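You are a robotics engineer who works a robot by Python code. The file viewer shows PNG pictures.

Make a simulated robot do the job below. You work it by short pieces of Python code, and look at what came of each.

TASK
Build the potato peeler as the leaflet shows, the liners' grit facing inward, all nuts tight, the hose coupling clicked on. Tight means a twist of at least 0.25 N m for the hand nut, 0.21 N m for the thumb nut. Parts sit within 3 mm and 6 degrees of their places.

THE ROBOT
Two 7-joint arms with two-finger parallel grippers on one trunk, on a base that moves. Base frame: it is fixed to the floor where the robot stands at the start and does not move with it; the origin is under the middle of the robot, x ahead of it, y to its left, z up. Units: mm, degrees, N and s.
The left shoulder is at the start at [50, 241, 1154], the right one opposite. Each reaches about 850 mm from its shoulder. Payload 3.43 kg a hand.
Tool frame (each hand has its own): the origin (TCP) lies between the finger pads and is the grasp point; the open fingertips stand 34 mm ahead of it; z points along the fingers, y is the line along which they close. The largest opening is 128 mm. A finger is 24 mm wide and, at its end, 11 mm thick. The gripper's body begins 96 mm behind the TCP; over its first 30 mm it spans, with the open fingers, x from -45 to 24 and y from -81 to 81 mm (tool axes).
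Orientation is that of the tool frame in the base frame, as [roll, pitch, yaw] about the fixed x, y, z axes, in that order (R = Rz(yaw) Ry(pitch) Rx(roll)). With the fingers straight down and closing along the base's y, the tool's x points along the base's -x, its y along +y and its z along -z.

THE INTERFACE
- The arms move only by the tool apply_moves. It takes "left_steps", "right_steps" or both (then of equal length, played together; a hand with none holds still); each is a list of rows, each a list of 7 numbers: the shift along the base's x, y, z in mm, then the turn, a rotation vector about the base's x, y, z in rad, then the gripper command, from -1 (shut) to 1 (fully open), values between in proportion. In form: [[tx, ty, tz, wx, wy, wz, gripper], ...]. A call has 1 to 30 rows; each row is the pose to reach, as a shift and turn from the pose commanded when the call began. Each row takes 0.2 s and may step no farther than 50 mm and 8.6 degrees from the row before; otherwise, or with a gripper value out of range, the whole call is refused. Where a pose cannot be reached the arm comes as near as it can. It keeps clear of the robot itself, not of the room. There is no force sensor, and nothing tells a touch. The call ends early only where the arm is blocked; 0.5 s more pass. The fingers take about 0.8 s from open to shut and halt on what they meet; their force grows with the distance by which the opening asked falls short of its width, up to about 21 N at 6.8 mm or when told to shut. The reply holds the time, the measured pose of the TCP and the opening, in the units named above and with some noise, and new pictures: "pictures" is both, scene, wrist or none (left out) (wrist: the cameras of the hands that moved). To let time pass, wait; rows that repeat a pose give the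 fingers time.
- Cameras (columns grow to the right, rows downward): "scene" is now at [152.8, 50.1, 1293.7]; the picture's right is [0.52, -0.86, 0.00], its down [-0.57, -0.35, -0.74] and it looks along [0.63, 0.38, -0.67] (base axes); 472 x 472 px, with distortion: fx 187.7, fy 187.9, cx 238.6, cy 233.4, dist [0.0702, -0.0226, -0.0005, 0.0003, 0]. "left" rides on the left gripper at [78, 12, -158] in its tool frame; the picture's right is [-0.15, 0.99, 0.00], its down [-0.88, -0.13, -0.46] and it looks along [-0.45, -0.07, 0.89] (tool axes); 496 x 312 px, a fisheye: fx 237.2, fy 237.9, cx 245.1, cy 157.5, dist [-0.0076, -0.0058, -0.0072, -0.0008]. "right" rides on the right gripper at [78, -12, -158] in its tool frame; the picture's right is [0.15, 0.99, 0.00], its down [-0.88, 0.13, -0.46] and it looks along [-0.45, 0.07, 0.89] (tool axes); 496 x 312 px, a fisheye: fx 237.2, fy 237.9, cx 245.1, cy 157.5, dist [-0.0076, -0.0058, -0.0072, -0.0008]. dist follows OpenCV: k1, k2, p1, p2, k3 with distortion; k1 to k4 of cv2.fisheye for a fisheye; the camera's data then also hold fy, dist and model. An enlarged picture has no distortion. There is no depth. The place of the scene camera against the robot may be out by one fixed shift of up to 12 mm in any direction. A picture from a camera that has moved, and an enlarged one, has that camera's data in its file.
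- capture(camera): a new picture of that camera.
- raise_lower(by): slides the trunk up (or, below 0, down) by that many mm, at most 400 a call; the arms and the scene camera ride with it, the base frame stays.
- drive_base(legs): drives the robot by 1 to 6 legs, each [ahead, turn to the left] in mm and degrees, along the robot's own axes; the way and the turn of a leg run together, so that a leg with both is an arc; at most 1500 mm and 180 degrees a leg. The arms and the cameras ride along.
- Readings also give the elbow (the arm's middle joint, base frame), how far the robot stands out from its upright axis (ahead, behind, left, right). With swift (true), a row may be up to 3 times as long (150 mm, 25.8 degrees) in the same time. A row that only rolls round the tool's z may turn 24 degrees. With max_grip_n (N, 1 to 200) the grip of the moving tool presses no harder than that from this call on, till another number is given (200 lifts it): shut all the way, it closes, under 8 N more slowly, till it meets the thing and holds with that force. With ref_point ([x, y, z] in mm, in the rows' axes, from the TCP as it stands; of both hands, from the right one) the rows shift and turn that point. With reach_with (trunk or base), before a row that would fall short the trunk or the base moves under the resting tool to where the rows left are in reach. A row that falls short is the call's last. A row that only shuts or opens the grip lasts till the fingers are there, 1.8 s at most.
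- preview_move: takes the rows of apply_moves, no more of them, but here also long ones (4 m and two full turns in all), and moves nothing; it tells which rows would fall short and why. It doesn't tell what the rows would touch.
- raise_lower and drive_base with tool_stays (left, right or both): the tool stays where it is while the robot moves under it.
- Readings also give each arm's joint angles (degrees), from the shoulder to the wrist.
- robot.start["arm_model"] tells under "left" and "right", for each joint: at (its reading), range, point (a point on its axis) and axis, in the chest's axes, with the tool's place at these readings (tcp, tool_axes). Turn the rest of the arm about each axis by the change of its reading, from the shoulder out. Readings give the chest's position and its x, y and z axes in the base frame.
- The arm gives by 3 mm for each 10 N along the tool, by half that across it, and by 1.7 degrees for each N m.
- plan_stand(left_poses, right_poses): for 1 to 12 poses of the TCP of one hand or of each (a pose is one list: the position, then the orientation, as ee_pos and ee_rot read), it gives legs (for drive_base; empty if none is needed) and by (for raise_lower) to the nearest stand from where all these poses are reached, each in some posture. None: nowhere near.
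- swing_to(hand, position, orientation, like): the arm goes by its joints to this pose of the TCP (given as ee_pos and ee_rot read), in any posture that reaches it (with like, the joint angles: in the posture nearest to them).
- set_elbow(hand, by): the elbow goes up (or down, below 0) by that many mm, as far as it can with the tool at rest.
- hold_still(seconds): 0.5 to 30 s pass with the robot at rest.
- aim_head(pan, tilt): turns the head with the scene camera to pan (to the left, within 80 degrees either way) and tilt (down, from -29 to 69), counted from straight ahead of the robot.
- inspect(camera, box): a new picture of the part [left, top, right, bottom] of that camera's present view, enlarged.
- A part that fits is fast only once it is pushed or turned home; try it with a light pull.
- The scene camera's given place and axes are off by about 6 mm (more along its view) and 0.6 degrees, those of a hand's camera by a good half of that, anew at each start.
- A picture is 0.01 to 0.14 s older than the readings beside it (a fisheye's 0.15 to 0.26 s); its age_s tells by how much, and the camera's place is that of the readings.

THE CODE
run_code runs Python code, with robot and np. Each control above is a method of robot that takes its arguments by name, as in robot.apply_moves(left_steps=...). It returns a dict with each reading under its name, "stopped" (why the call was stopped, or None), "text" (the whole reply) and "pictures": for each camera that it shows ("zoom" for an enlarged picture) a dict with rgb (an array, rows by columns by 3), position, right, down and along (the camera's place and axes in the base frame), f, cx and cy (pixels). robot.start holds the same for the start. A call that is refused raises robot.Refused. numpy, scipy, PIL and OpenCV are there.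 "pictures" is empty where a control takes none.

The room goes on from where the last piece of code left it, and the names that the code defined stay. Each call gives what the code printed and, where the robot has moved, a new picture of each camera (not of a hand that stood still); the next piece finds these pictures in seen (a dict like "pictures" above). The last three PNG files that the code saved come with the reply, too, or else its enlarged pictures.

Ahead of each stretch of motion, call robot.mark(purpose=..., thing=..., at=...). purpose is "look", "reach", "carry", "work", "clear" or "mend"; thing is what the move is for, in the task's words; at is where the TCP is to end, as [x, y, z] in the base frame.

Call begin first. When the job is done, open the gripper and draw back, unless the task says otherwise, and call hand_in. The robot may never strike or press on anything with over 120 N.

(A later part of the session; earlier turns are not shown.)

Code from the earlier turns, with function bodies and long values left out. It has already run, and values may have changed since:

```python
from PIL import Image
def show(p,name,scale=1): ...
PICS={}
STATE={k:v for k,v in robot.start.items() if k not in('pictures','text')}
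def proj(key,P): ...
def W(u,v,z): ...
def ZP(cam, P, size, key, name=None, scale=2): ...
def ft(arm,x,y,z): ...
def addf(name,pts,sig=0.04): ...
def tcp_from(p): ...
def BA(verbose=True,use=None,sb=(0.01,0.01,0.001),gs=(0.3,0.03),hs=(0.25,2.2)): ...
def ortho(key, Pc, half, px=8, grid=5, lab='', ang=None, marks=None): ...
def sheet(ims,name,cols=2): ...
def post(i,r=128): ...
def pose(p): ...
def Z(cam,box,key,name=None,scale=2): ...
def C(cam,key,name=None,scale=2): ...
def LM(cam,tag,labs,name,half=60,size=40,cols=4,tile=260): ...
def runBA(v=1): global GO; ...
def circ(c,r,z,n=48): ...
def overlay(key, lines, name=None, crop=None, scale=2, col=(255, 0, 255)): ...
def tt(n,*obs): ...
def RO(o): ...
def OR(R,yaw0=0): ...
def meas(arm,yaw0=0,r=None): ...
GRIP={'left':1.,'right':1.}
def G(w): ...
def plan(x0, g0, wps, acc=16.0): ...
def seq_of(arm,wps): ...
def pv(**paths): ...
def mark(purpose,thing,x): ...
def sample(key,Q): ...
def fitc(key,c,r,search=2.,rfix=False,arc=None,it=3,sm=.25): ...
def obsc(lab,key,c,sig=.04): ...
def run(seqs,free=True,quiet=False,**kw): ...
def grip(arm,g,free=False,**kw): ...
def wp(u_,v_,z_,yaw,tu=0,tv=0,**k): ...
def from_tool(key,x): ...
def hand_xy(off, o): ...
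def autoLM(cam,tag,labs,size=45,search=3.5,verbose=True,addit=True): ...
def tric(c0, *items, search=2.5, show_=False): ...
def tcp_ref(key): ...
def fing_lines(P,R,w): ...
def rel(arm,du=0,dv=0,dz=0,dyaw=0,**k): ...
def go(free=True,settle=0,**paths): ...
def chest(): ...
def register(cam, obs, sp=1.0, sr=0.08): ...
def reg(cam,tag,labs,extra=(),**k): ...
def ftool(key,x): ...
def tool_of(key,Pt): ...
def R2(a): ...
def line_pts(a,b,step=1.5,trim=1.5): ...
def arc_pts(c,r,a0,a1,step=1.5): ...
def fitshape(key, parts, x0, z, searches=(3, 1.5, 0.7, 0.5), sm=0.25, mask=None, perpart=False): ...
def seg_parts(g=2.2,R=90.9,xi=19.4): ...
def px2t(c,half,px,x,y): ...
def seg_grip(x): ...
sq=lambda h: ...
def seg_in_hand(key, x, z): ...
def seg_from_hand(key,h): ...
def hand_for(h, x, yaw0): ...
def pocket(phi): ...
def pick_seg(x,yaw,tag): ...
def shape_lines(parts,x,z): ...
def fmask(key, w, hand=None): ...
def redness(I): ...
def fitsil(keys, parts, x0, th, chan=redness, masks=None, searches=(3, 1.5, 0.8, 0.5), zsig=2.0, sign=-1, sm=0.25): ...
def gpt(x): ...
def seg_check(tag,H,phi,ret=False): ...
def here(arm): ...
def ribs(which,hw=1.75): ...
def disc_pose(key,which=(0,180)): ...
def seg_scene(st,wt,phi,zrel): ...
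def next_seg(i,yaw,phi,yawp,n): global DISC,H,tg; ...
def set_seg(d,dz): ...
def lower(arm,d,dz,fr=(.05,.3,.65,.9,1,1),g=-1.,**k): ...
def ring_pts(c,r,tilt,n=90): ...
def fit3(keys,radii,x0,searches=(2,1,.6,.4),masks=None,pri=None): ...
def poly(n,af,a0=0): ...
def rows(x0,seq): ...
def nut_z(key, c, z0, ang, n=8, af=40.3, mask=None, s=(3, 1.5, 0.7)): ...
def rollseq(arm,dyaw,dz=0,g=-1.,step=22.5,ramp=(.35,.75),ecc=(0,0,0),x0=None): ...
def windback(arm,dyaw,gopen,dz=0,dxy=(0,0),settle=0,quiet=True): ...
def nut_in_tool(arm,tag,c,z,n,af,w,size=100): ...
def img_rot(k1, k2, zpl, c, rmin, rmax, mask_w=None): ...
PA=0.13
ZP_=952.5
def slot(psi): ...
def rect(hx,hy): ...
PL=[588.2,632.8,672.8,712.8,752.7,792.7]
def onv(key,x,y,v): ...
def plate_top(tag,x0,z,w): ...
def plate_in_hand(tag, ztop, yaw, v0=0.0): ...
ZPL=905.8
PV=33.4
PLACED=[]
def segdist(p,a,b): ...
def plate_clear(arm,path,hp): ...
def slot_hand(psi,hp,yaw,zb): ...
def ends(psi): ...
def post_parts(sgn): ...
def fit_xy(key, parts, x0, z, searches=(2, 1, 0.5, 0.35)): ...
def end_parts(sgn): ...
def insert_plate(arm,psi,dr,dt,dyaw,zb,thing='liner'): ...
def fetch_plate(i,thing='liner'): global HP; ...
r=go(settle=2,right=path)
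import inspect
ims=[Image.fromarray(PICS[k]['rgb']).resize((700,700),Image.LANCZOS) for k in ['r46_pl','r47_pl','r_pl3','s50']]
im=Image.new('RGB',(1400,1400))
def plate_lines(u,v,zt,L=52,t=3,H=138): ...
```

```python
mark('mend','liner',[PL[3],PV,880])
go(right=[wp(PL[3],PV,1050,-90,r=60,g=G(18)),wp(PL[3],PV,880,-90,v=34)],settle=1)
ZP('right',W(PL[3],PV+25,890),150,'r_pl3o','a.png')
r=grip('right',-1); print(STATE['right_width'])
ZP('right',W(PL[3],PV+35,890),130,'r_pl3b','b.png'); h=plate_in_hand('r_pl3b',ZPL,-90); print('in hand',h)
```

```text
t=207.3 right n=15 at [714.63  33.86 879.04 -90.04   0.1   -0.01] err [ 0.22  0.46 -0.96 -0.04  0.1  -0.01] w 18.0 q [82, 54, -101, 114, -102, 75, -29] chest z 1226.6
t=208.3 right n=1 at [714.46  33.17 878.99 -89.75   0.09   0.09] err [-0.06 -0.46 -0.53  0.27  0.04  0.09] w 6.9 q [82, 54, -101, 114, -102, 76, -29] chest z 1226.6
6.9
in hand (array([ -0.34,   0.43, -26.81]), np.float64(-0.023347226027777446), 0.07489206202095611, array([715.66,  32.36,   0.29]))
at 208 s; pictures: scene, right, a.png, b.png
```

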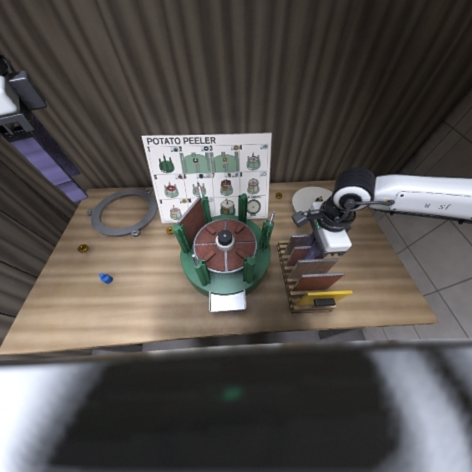

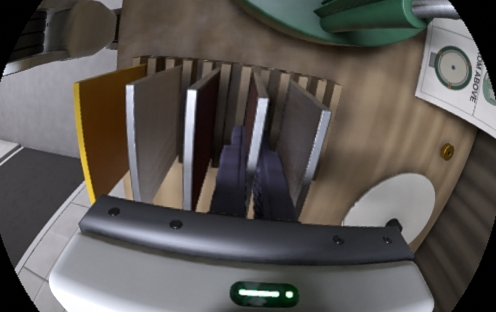

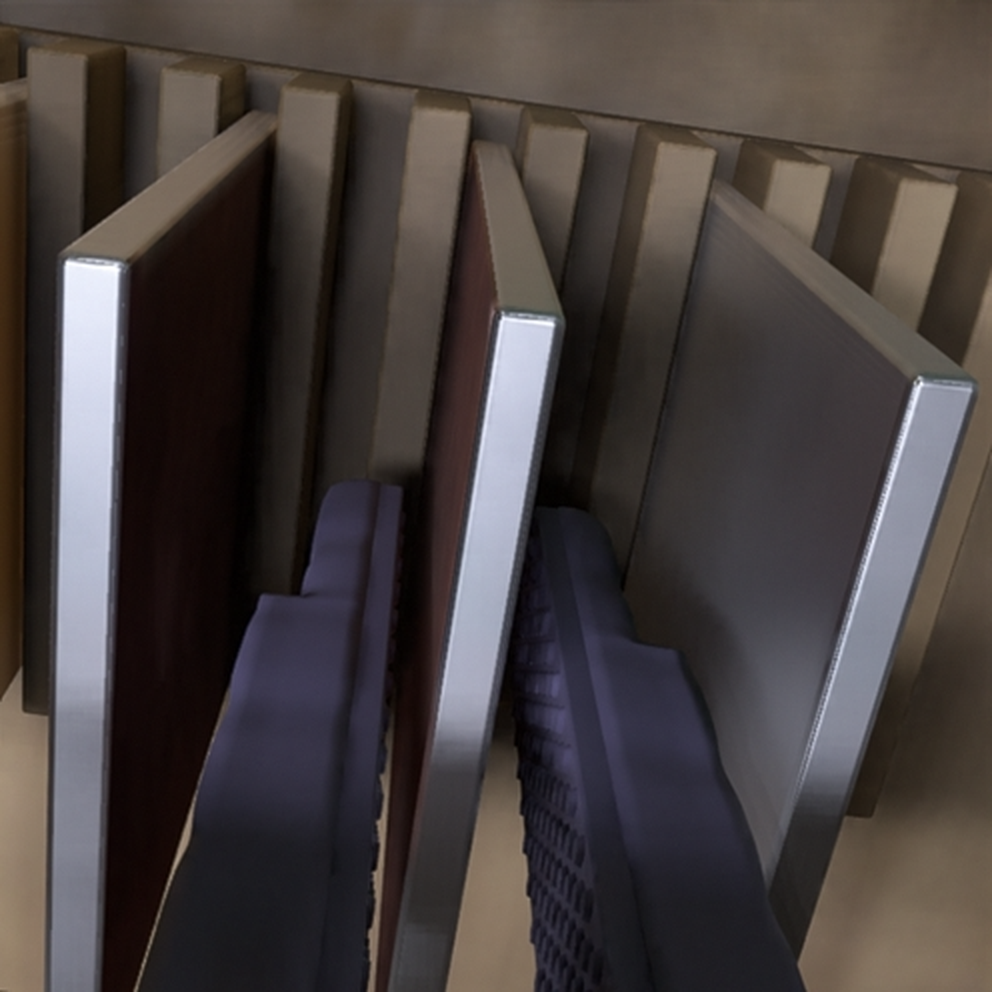

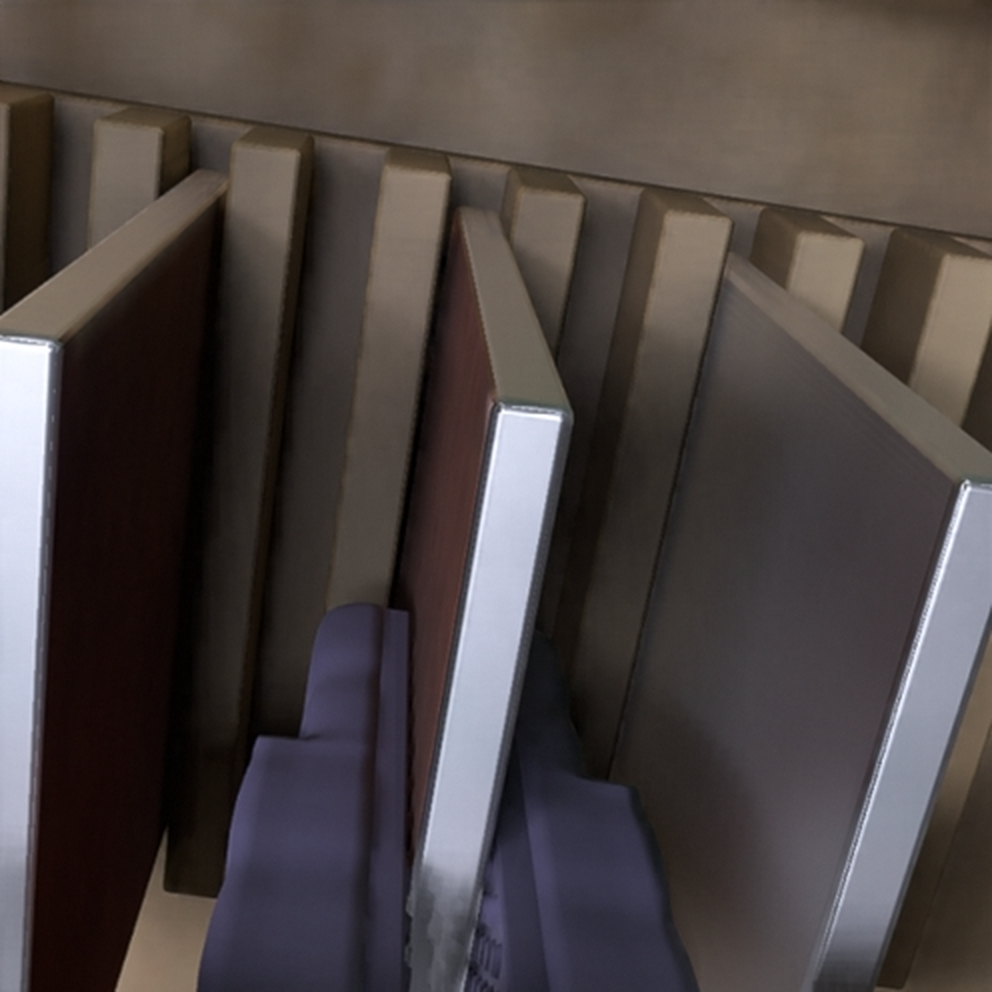

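```python
HP=h[0]*[1,0,1]+[.5,0,0]
c=here('right'); mark('carry','liner',[c[0],c[1],c[2]+40])
go(free=False,right=[rel('right',0,0,10,v=5,r=2),rel('right',0,0,40,v=12)],settle=1)
ZP('right',W(PL[3],PV+35,930),130,'r_pl3c','b.png'); print(plate_in_hand('r_pl3c',ZPL+40,-90))
ZP('scene',W(700,33,870),130,'s51')
overlay('s51',plate_lines(PL[3],PV,ZPL+40),'a.png')
```

```text
t=209.7 right n=6 at [714.48  33.5  919.33 -89.61   0.06   0.01] err [-0.05 -0.13 -0.19  0.41  0.01  0.02] w 6.9 q [86, 55, -98, 116, -98, 80, -30] chest z 1226.6
(array([ -0.08,   0.35, -26.47]), np.float64(-0.05058670997193171), 0.06692812869675088, array([714.5 ,  33.24,   0.33]))
at 210 s; pictures: scene, right, b.png, a.png
```

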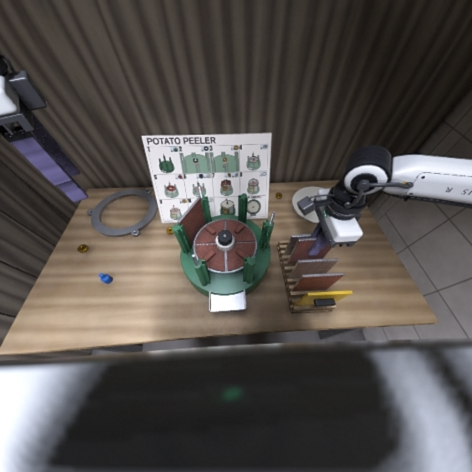

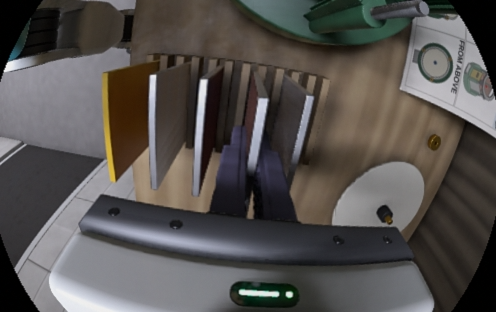

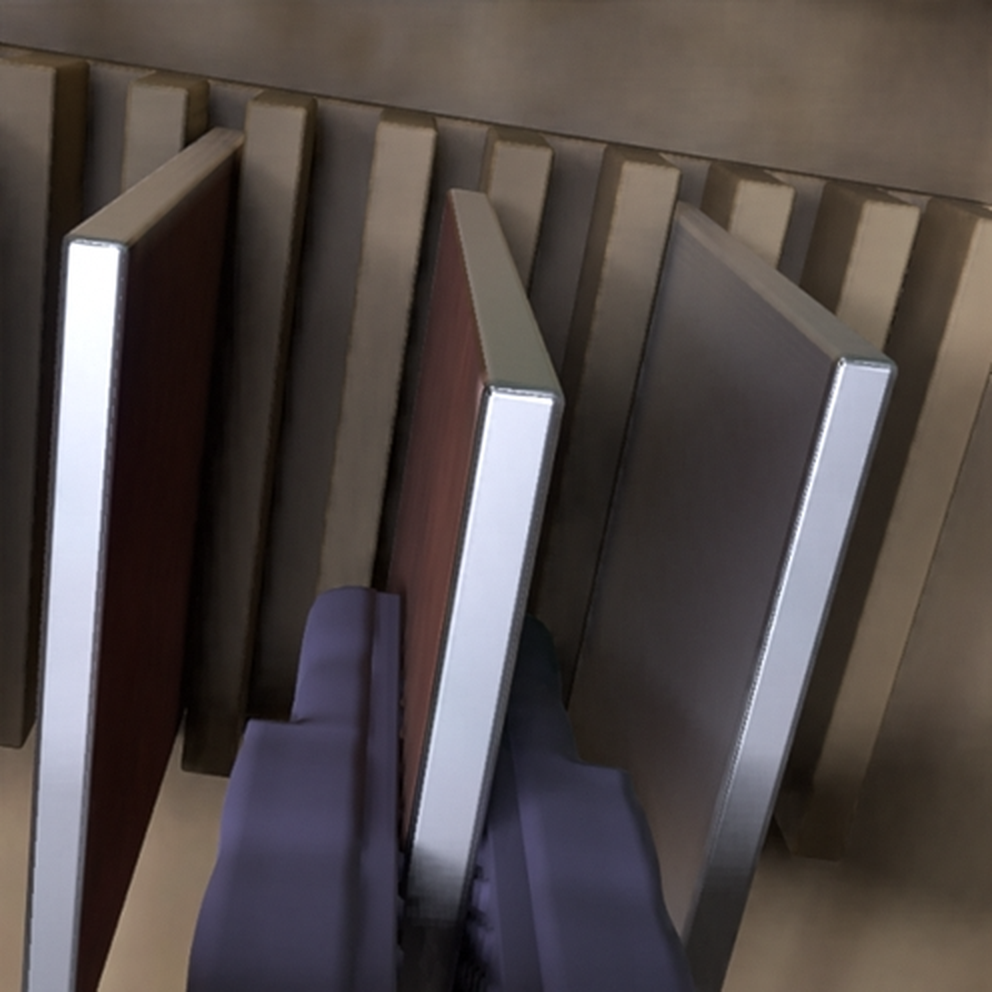

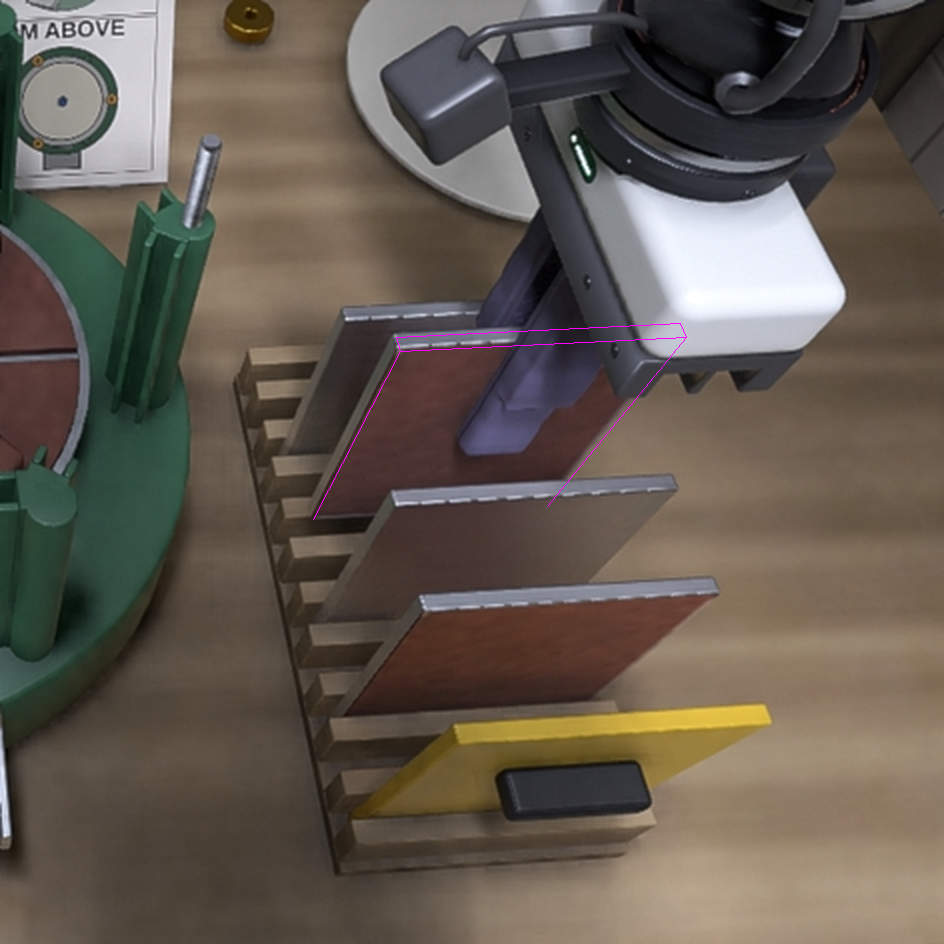

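```python
tg=slot_hand(0,HP,-90,960); c=here('right'); zc=tg[2]+22
path=[wp(c[0],c[1],zc,-90,r=45),wp(873,70,zc,-90,r=60),wp(tg[0],tg[1],zc,tg[3],r=8),wp(*tg,v=14)]
print(tg,plate_clear('right',path,HP))
mark('carry','liner',tg[:3])
r=go(settle=2,right=path)
assert STATE['right_width']>5
e=ends(0); print(e)
ZP('right',W(slot(0)[0],slot(0)[1]+52,955),60,'r52_n','a.png')
ZP('scene',W(*slot(0),965),70,'s52','b.png')
```

```text
clearance: studs 6.0, over posts 7.5, over plates 99.0
[ 873.5   279.88 1071.49  -89.87] None
t=213.8 right n=20 at [ 874.32  281.24 1071.42  -89.71    0.14    0.04] err [ 0.82  1.36 -0.07  0.16  0.14  0.04] w 6.9 q [99, -3, -90, 49, -83, 96, -39] chest z 1223.6
(array([873.38, 332.04]), array([873.62, 228.04]))
at 214 s; pictures: scene, right, a.png, b.png
```

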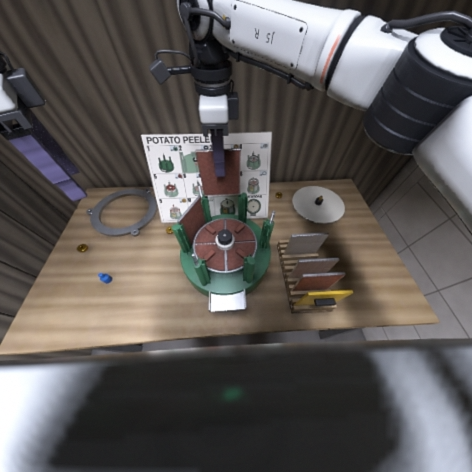

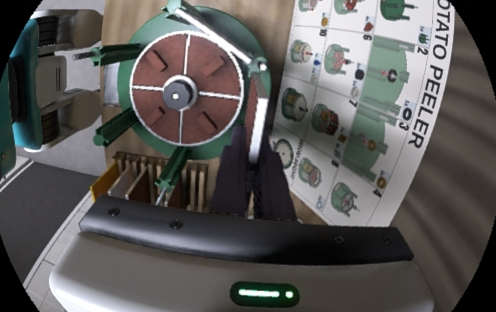

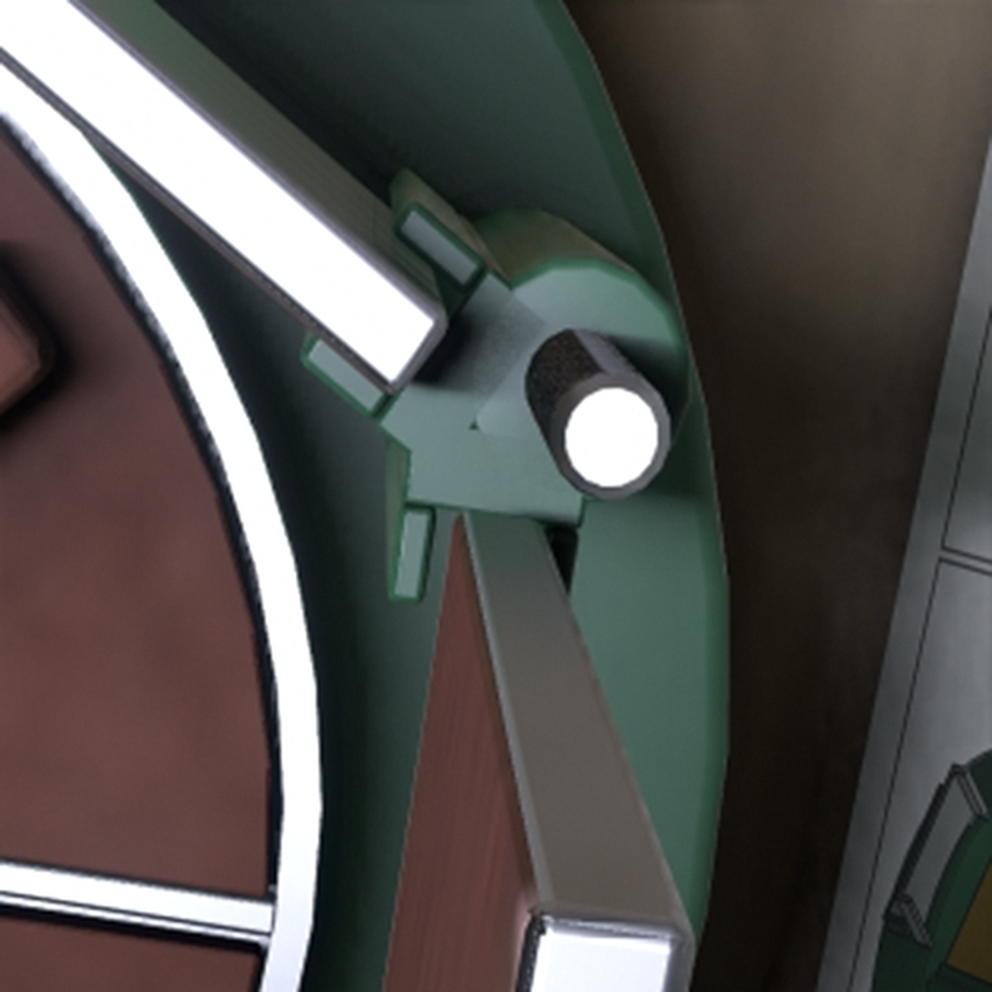

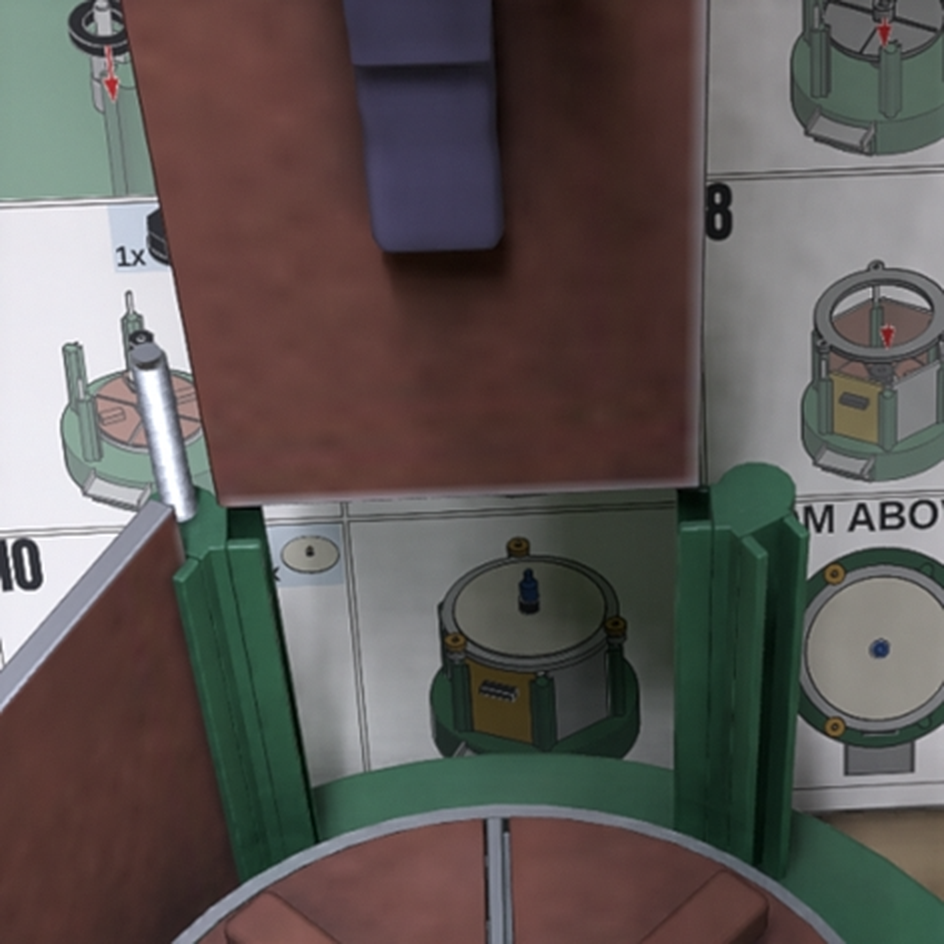

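```python
def crop(key,box,name,k=4):
    im=Image.fromarray(PICS[key]['rgb']); im=im.resize((im.width*2,im.height*2),Image.LANCZOS).crop(box); im=im.resize((im.width*k,im.height*k),Image.BICUBIC); im.save(name); return im
def slot_lines(psi,z=None,c=None):
    z=ZP_ if z is None else z; c=slot(psi) if c is None else c; Rm=R2(psi+PA); L=[]
    for s in(1,-1):
        L.append([(*(c+Rm@np.array(p)),z) for p in[(-4.4,s*46),(-4.4,s*54.25),(4.4,s*54.25),(4.4,s*46)]])
    return L
def foot(psi,z,dr=0,dt=0):
    Rm=R2(psi+PA); return [[(*(slot(psi)+Rm@np.array([a+dr,b+dt])),z) for a,b in[(-3,-52),(-3,52),(3,52),(3,-52),(-3,-52)]]]
im=overlay('r52_n',slot_lines(0)+foot(0,960),None,crop=(350,420,650,660)); im.resize((1200,960),Image.BICUBIC).save('a.png')
im=overlay('s52',slot_lines(0)+foot(0,960),None,crop=(160,440,780,600)); im.resize((1550,400),Image.BICUBIC).save('b.png')
```

```text
at 214 s; pictures: a.png, b.png
```

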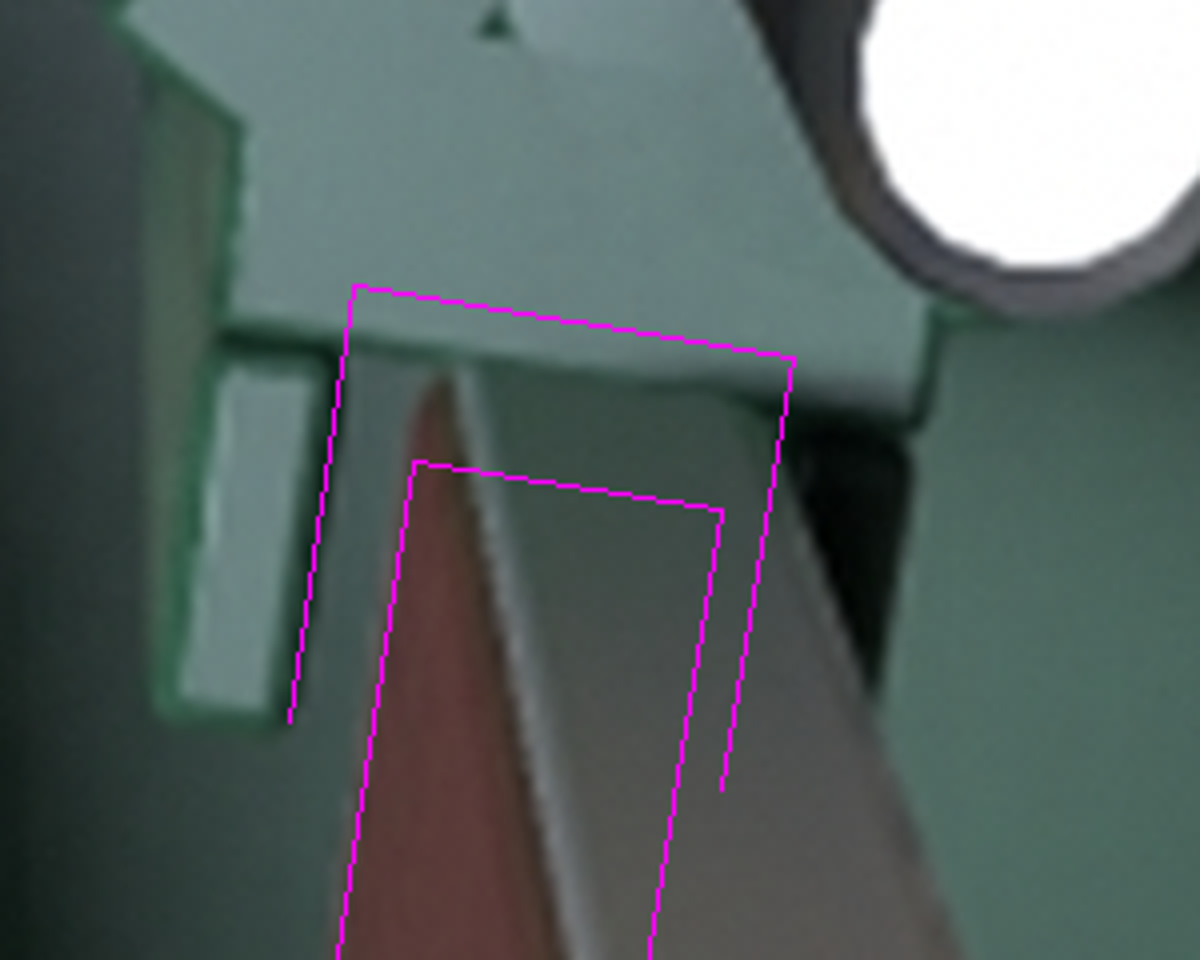

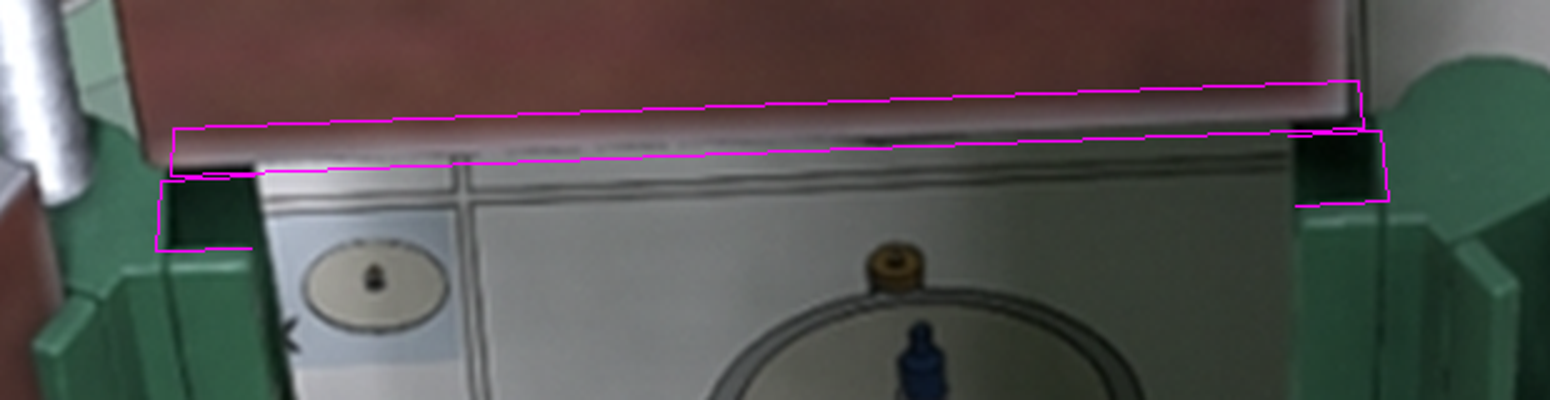

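```python
ok=insert_plate('right',0,0,-2.1,0,960.8); print(ok)
ZP('scene',W(*slot(0),920),100,'s53'); overlay('s53',foot(0,968.2)+slot_lines(0),'a.png')
ZP('right',W(slot(0)[0],slot(0)[1]+45,955),150,'r53','b.png')
```

```text
t=215.0 right n=4 at [ 873.4   277.55 1055.58  -89.62    0.09    0.16] err [-0.52 -0.91 -0.57  0.17  0.02  0.14] w 6.9 q [98, -2, -90, 50, -83, 94, -39] chest z 1223.6
t=216.7 right n=7 at [873.96 277.94 941.86 -89.63   0.08   0.09] err [ 0.05 -0.52  1.    0.16  0.01  0.07] w 6.9 q [87, -2, -96, 52, -88, 84, -38] chest z 1223.6
True
at 217 s; pictures: scene, right, a.png, b.png
```

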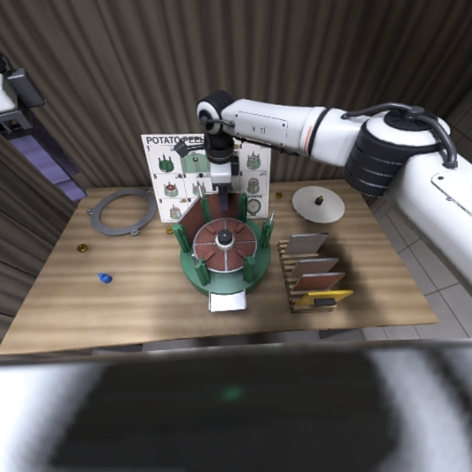

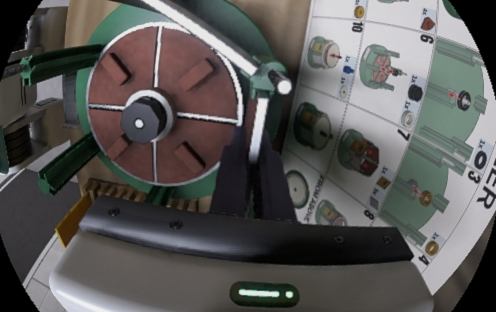

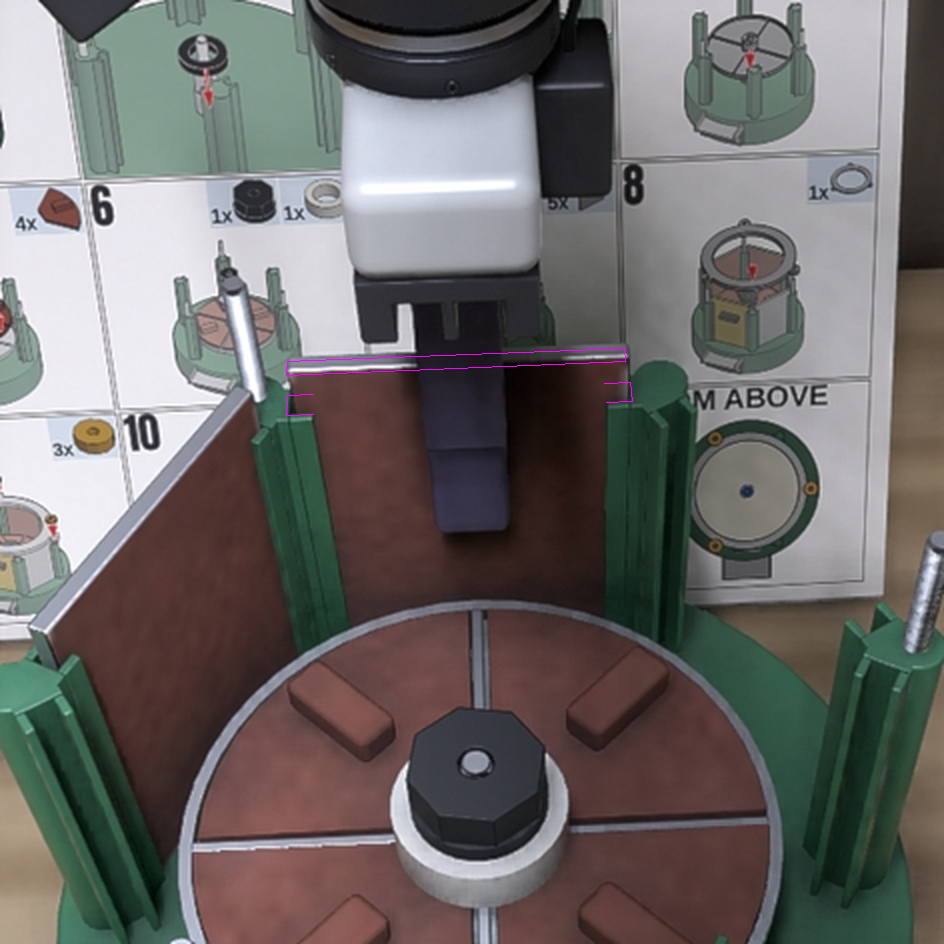

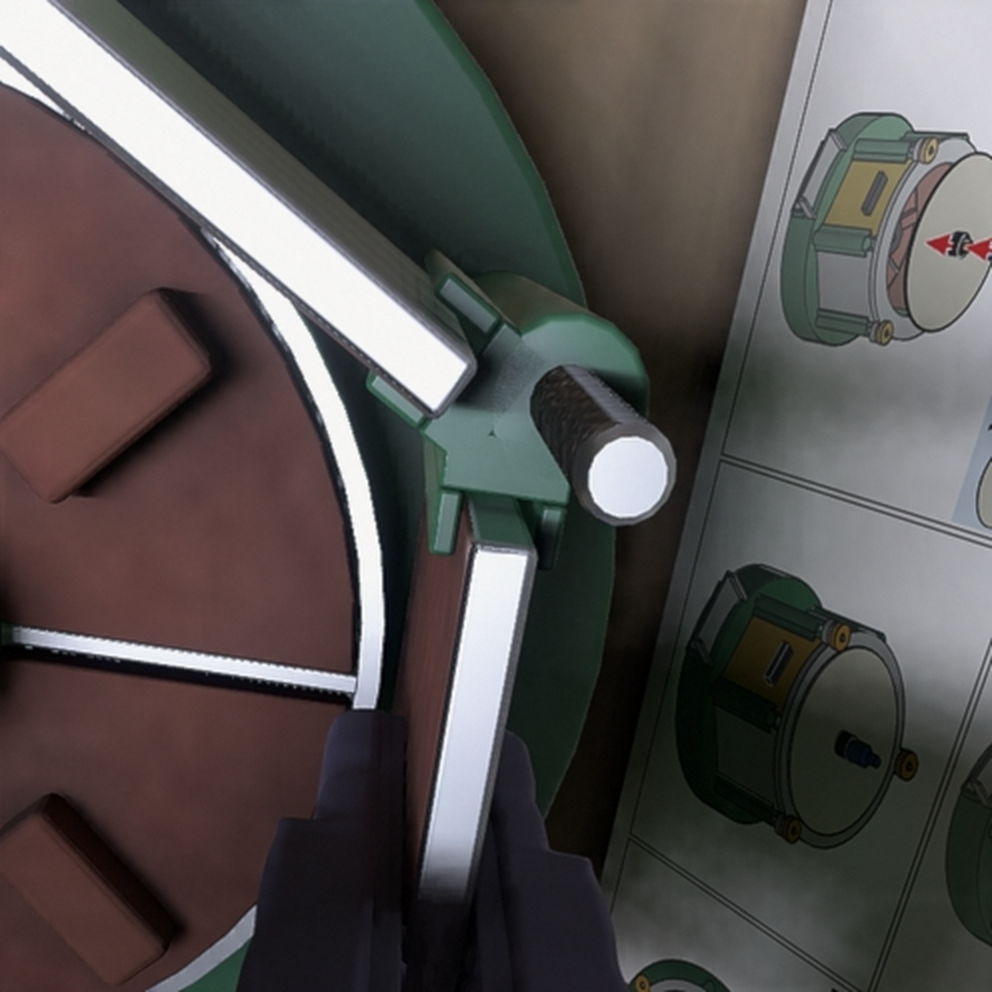

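```python
PLACED.append(0)
def fetch_plate(i,thing='liner',zt=880):
    global HP
    c=here('right'); mark('clear','liner',[c[0],c[1],1045]); grip('right',G(18),quiet=True)
    mark('reach',thing,[PL[i],PV,zt])
    go(right=[wp(c[0],c[1],1060,c[3],r=35),wp(PL[i],PV,1050,-90,r=60),wp(PL[i],PV,zt,-90,v=34)])
    grip('right',-1); assert 5<STATE['right_width']<9
    tag=f'r_pl{i}'; ZP('right',W(PL[i],PV+35,890),130,tag,'c.png'); h=plate_in_hand(tag,ZPL,-90); print('in hand',h); HP=h[0]*[1,0,1]+[.5,0,0]
    assert abs(HP[0])<4 and h[2]<.3
def plate_path(psi,yaw,arm='right',up=46,r2=12):
    tg=slot_hand(psi,HP,yaw,960); c=here(arm); zc=tg[2]+up
    path=[rel(arm,0,0,26,v=8,r=4),wp(c[0],c[1],zc,c[3],r=45),wp(tg[0],tg[1],zc,tg[3],r=r2),wp(*tg,v=18)]
    plate_clear(arm,path,HP); return tg,path
fetch_plate(1)
tg,path=plate_path(300,-150); print(tg); pv(right=path)
```

```text
t=221.8 right n=19 at [632.31  34.19 880.69 -90.05  -0.17  -0.04] err [-1.62  0.79  0.69 -0.05 -0.17 -0.04] w 18.0 q [80, 61, -104, 131, -109, 76, -18] chest z 1226.1
t=222.6 right n=1 at [633.04  33.34 881.25 -90.01  -0.18   0.02] err [-0.08 -0.46  0.9   0.02 -0.09  0.04] w 6.9 q [80, 61, -104, 131, -109, 76, -18] chest z 1226.1
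in hand (array([ -1.59,  -0.07, -24.55]), np.float64(0.200595567226639), 0.05480046243231189, array([632.84,  31.23,   0.19]))
clearance: studs 3.2, over posts 7.5, over plates 99.0
[ 821.7   188.75 1073.75 -149.87]
21 rows: every row is in reach
at 223 s; pictures: scene, right, c.png
```

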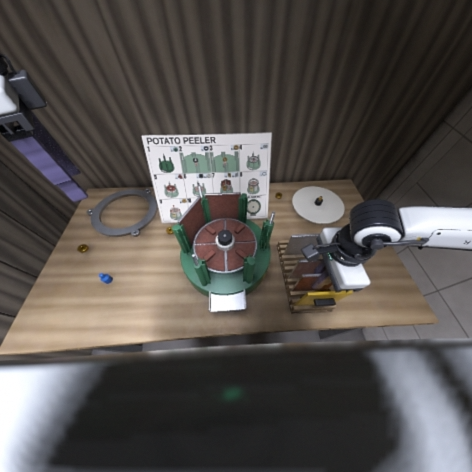

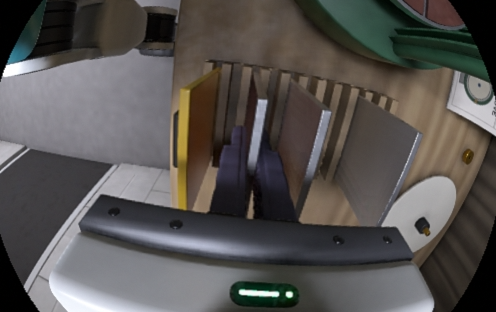

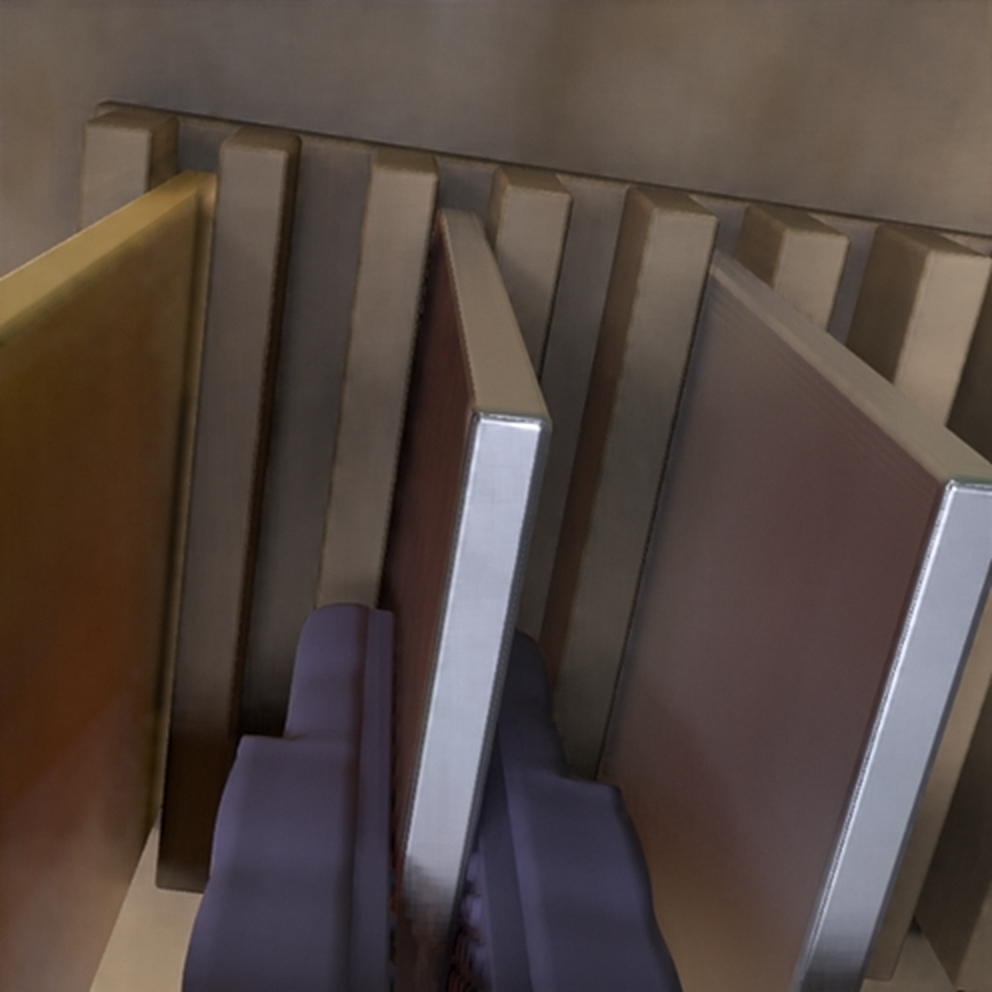

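```python
HP=HP+[.6,0,0]
tg,path=plate_path(300,-150,up=49,r2=8)
mark('carry','liner',tg[:3])
r=go(settle=2,right=path)
assert STATE['right_width']>5
def slot_view(psi,tag,arm='right',sgn=1):
    e=slot(psi)+R2(psi+PA)@[0,52*sgn]
    ZP(arm,W(*e,955),52,arm[0]+tag); ZP('scene',W(*slot(psi),965),80,'s'+tag)
    overlay('s'+tag,slot_lines(psi)+foot(psi,960),'b.png')
    p=PICS[arm[0]+tag]; uv=(proj(p,np.array([W(*e,955)]))[0]+.5)/p['scale']*2; x,y=int(uv[0]),int(uv[1])
    im=overlay(arm[0]+tag,slot_lines(psi)+foot(psi,960),None,crop=(x-170,y-150,x+170,y+150)); im.resize((1020,900),Image.BICUBIC).save('a.png')
    q=np.array([W(*(e+R2(psi+PA)@np.array(d)),955) for d in([0,0],[1,0],[0,1])]); uv=proj(p,q)/p['scale']*6; print('px per mm r',uv[1]-uv[0],'t',uv[2]-uv[0],'crop origin',x-170,y-150)
slot_view(300,'54')
```

```text
clearance: studs 5.2, over posts 7.5, over plates 99.0
t=227.9 right n=24 at [ 823.1   187.41 1073.22 -149.58   -0.11   -0.06] err [ 1.93 -1.05 -0.53  0.29 -0.11 -0.06] w 6.9 q [103, 20, -94, 81, -78, 92, 29] chest z 1226.3
px per mm r [41.43  6.6 ] t [  6.92 -44.13] crop origin 315 369
at 228 s; pictures: scene, right, b.png, a.png
```

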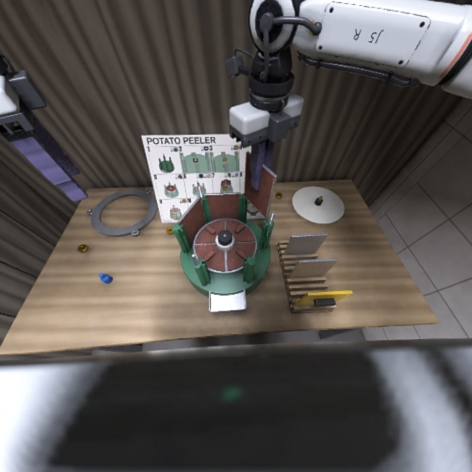

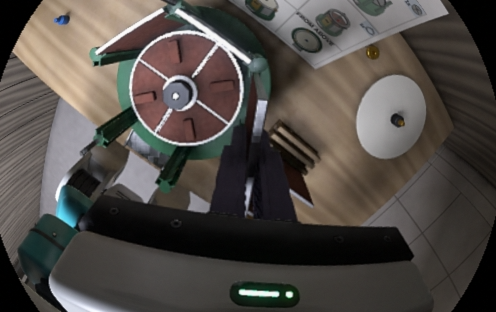

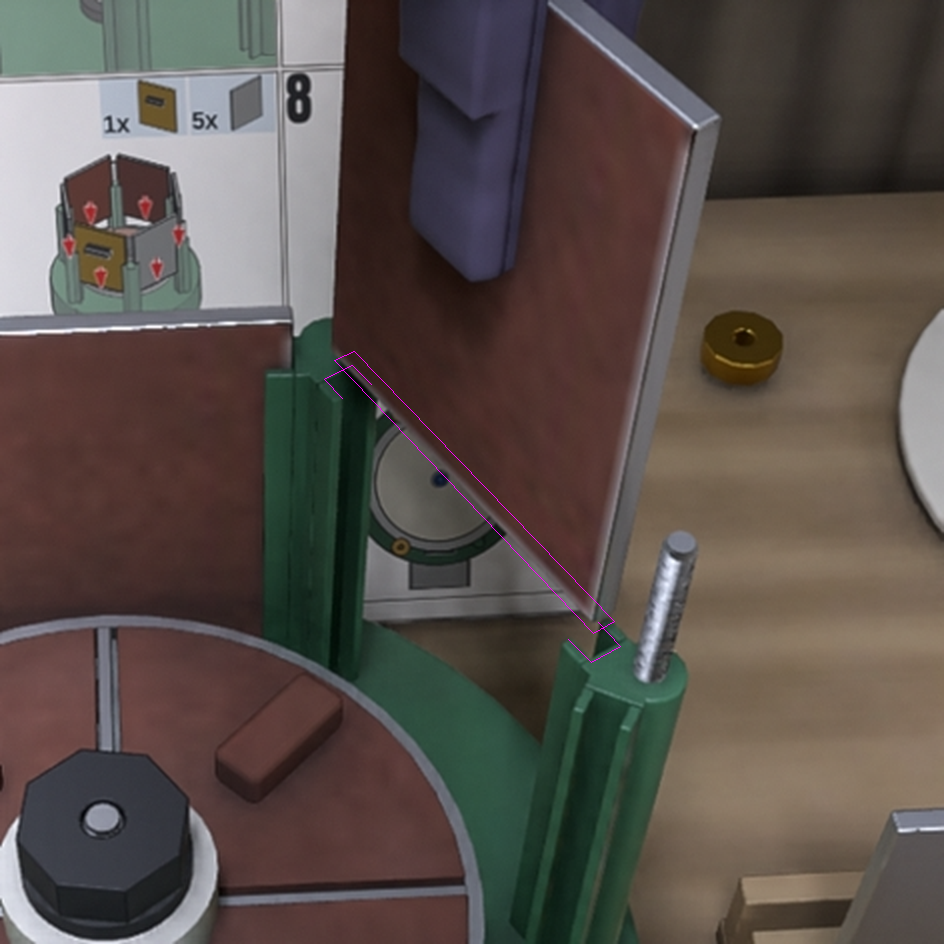

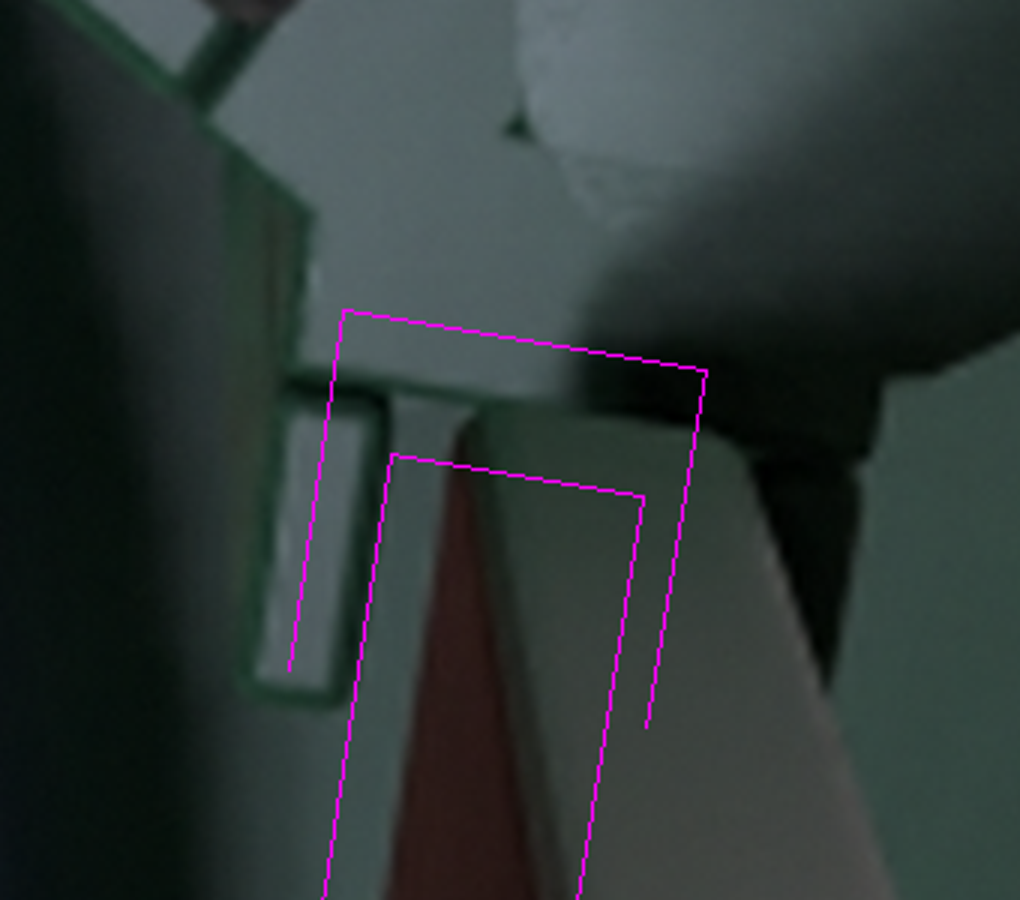

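```python
ok=insert_plate('right',300,-.6,-2.3,-.25,961); print(ok)
ZP('scene',W(*slot(300),920),100,'s55'); overlay('s55',foot(300,968.2)+slot_lines(300),'a.png')
```

```text
t=228.9 right n=4 at [ 819.78  186.99 1059.31 -150.11   -0.11    0.07] err [-0.07 -0.31  1.32 -0.13 -0.06  0.1 ] w 6.9 q [102, 20, -95, 82, -79, 91, 31] chest z 1226.3
t=230.5 right n=7 at [ 820.34  186.64  942.08 -150.1    -0.1     0.11] err [ 0.49 -0.65 -0.6  -0.13 -0.04  0.14] w 6.9 q [91, 20, -101, 83, -87, 80, 32] chest z 1226.3
True
at 230 s; pictures: scene, right, a.png
```

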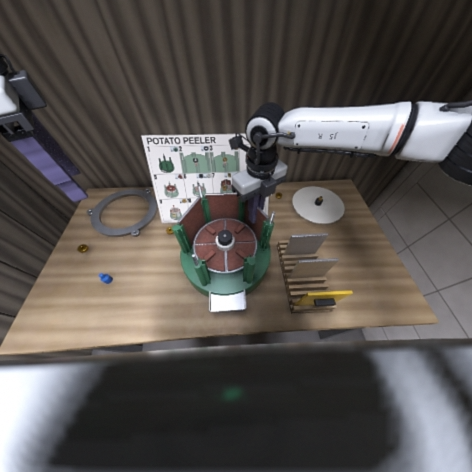

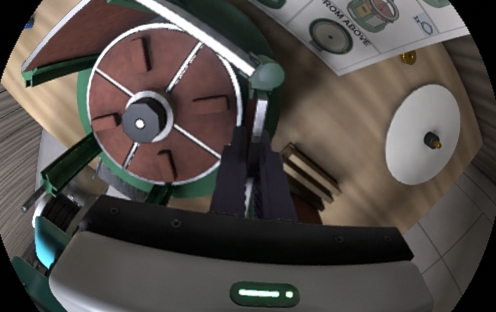

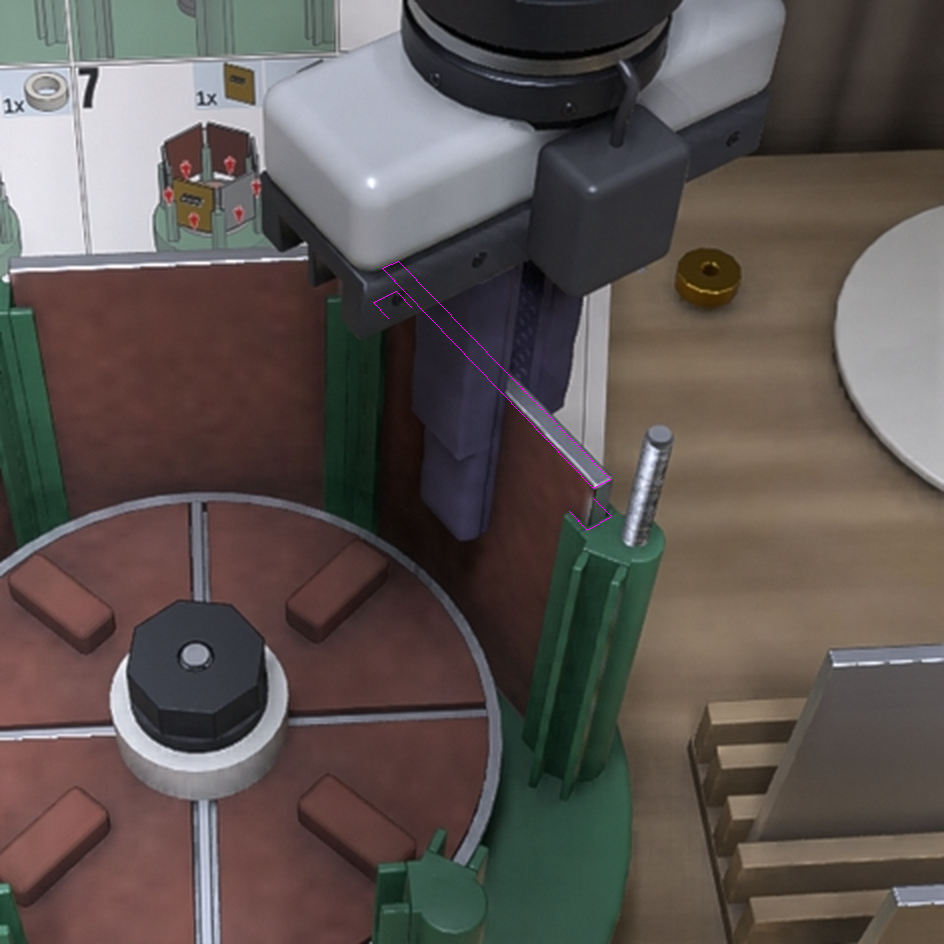

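```python
PLACED.append(300)
fetch_plate(4); HP=HP+[.8,0,0]
tg,path=plate_path(120,-150,up=49,r2=8); print(tg); pv(right=path)
```

```text
t=235.2 right n=18 at [755.36  33.55 880.62 -90.12   0.22  -0.14] err [ 0.75  0.15  0.62 -0.12  0.22 -0.14] w 17.7 q [84, 49, -103, 105, -98, 74, -34] chest z 1226.5
t=236.0 right n=1 at [753.54  34.08 880.06 -89.99   0.26  -0.06] err [-1.44  0.61 -0.25  0.07  0.15  0.01] w 7.0 q [84, 49, -103, 105, -98, 74, -34] chest z 1226.5
in hand (array([ -0.56,   0.33, -25.74]), np.float64(0.20886856992783104), 0.10004275767337698, array([755.3 ,  33.99,   0.24]))
clearance: studs 6.0, over posts 7.5, over plates 99.0
[ 713.8   371.02 1072.56 -149.87]
22 rows: every row is in reach
at 236 s; pictures: scene, right, c.png
```

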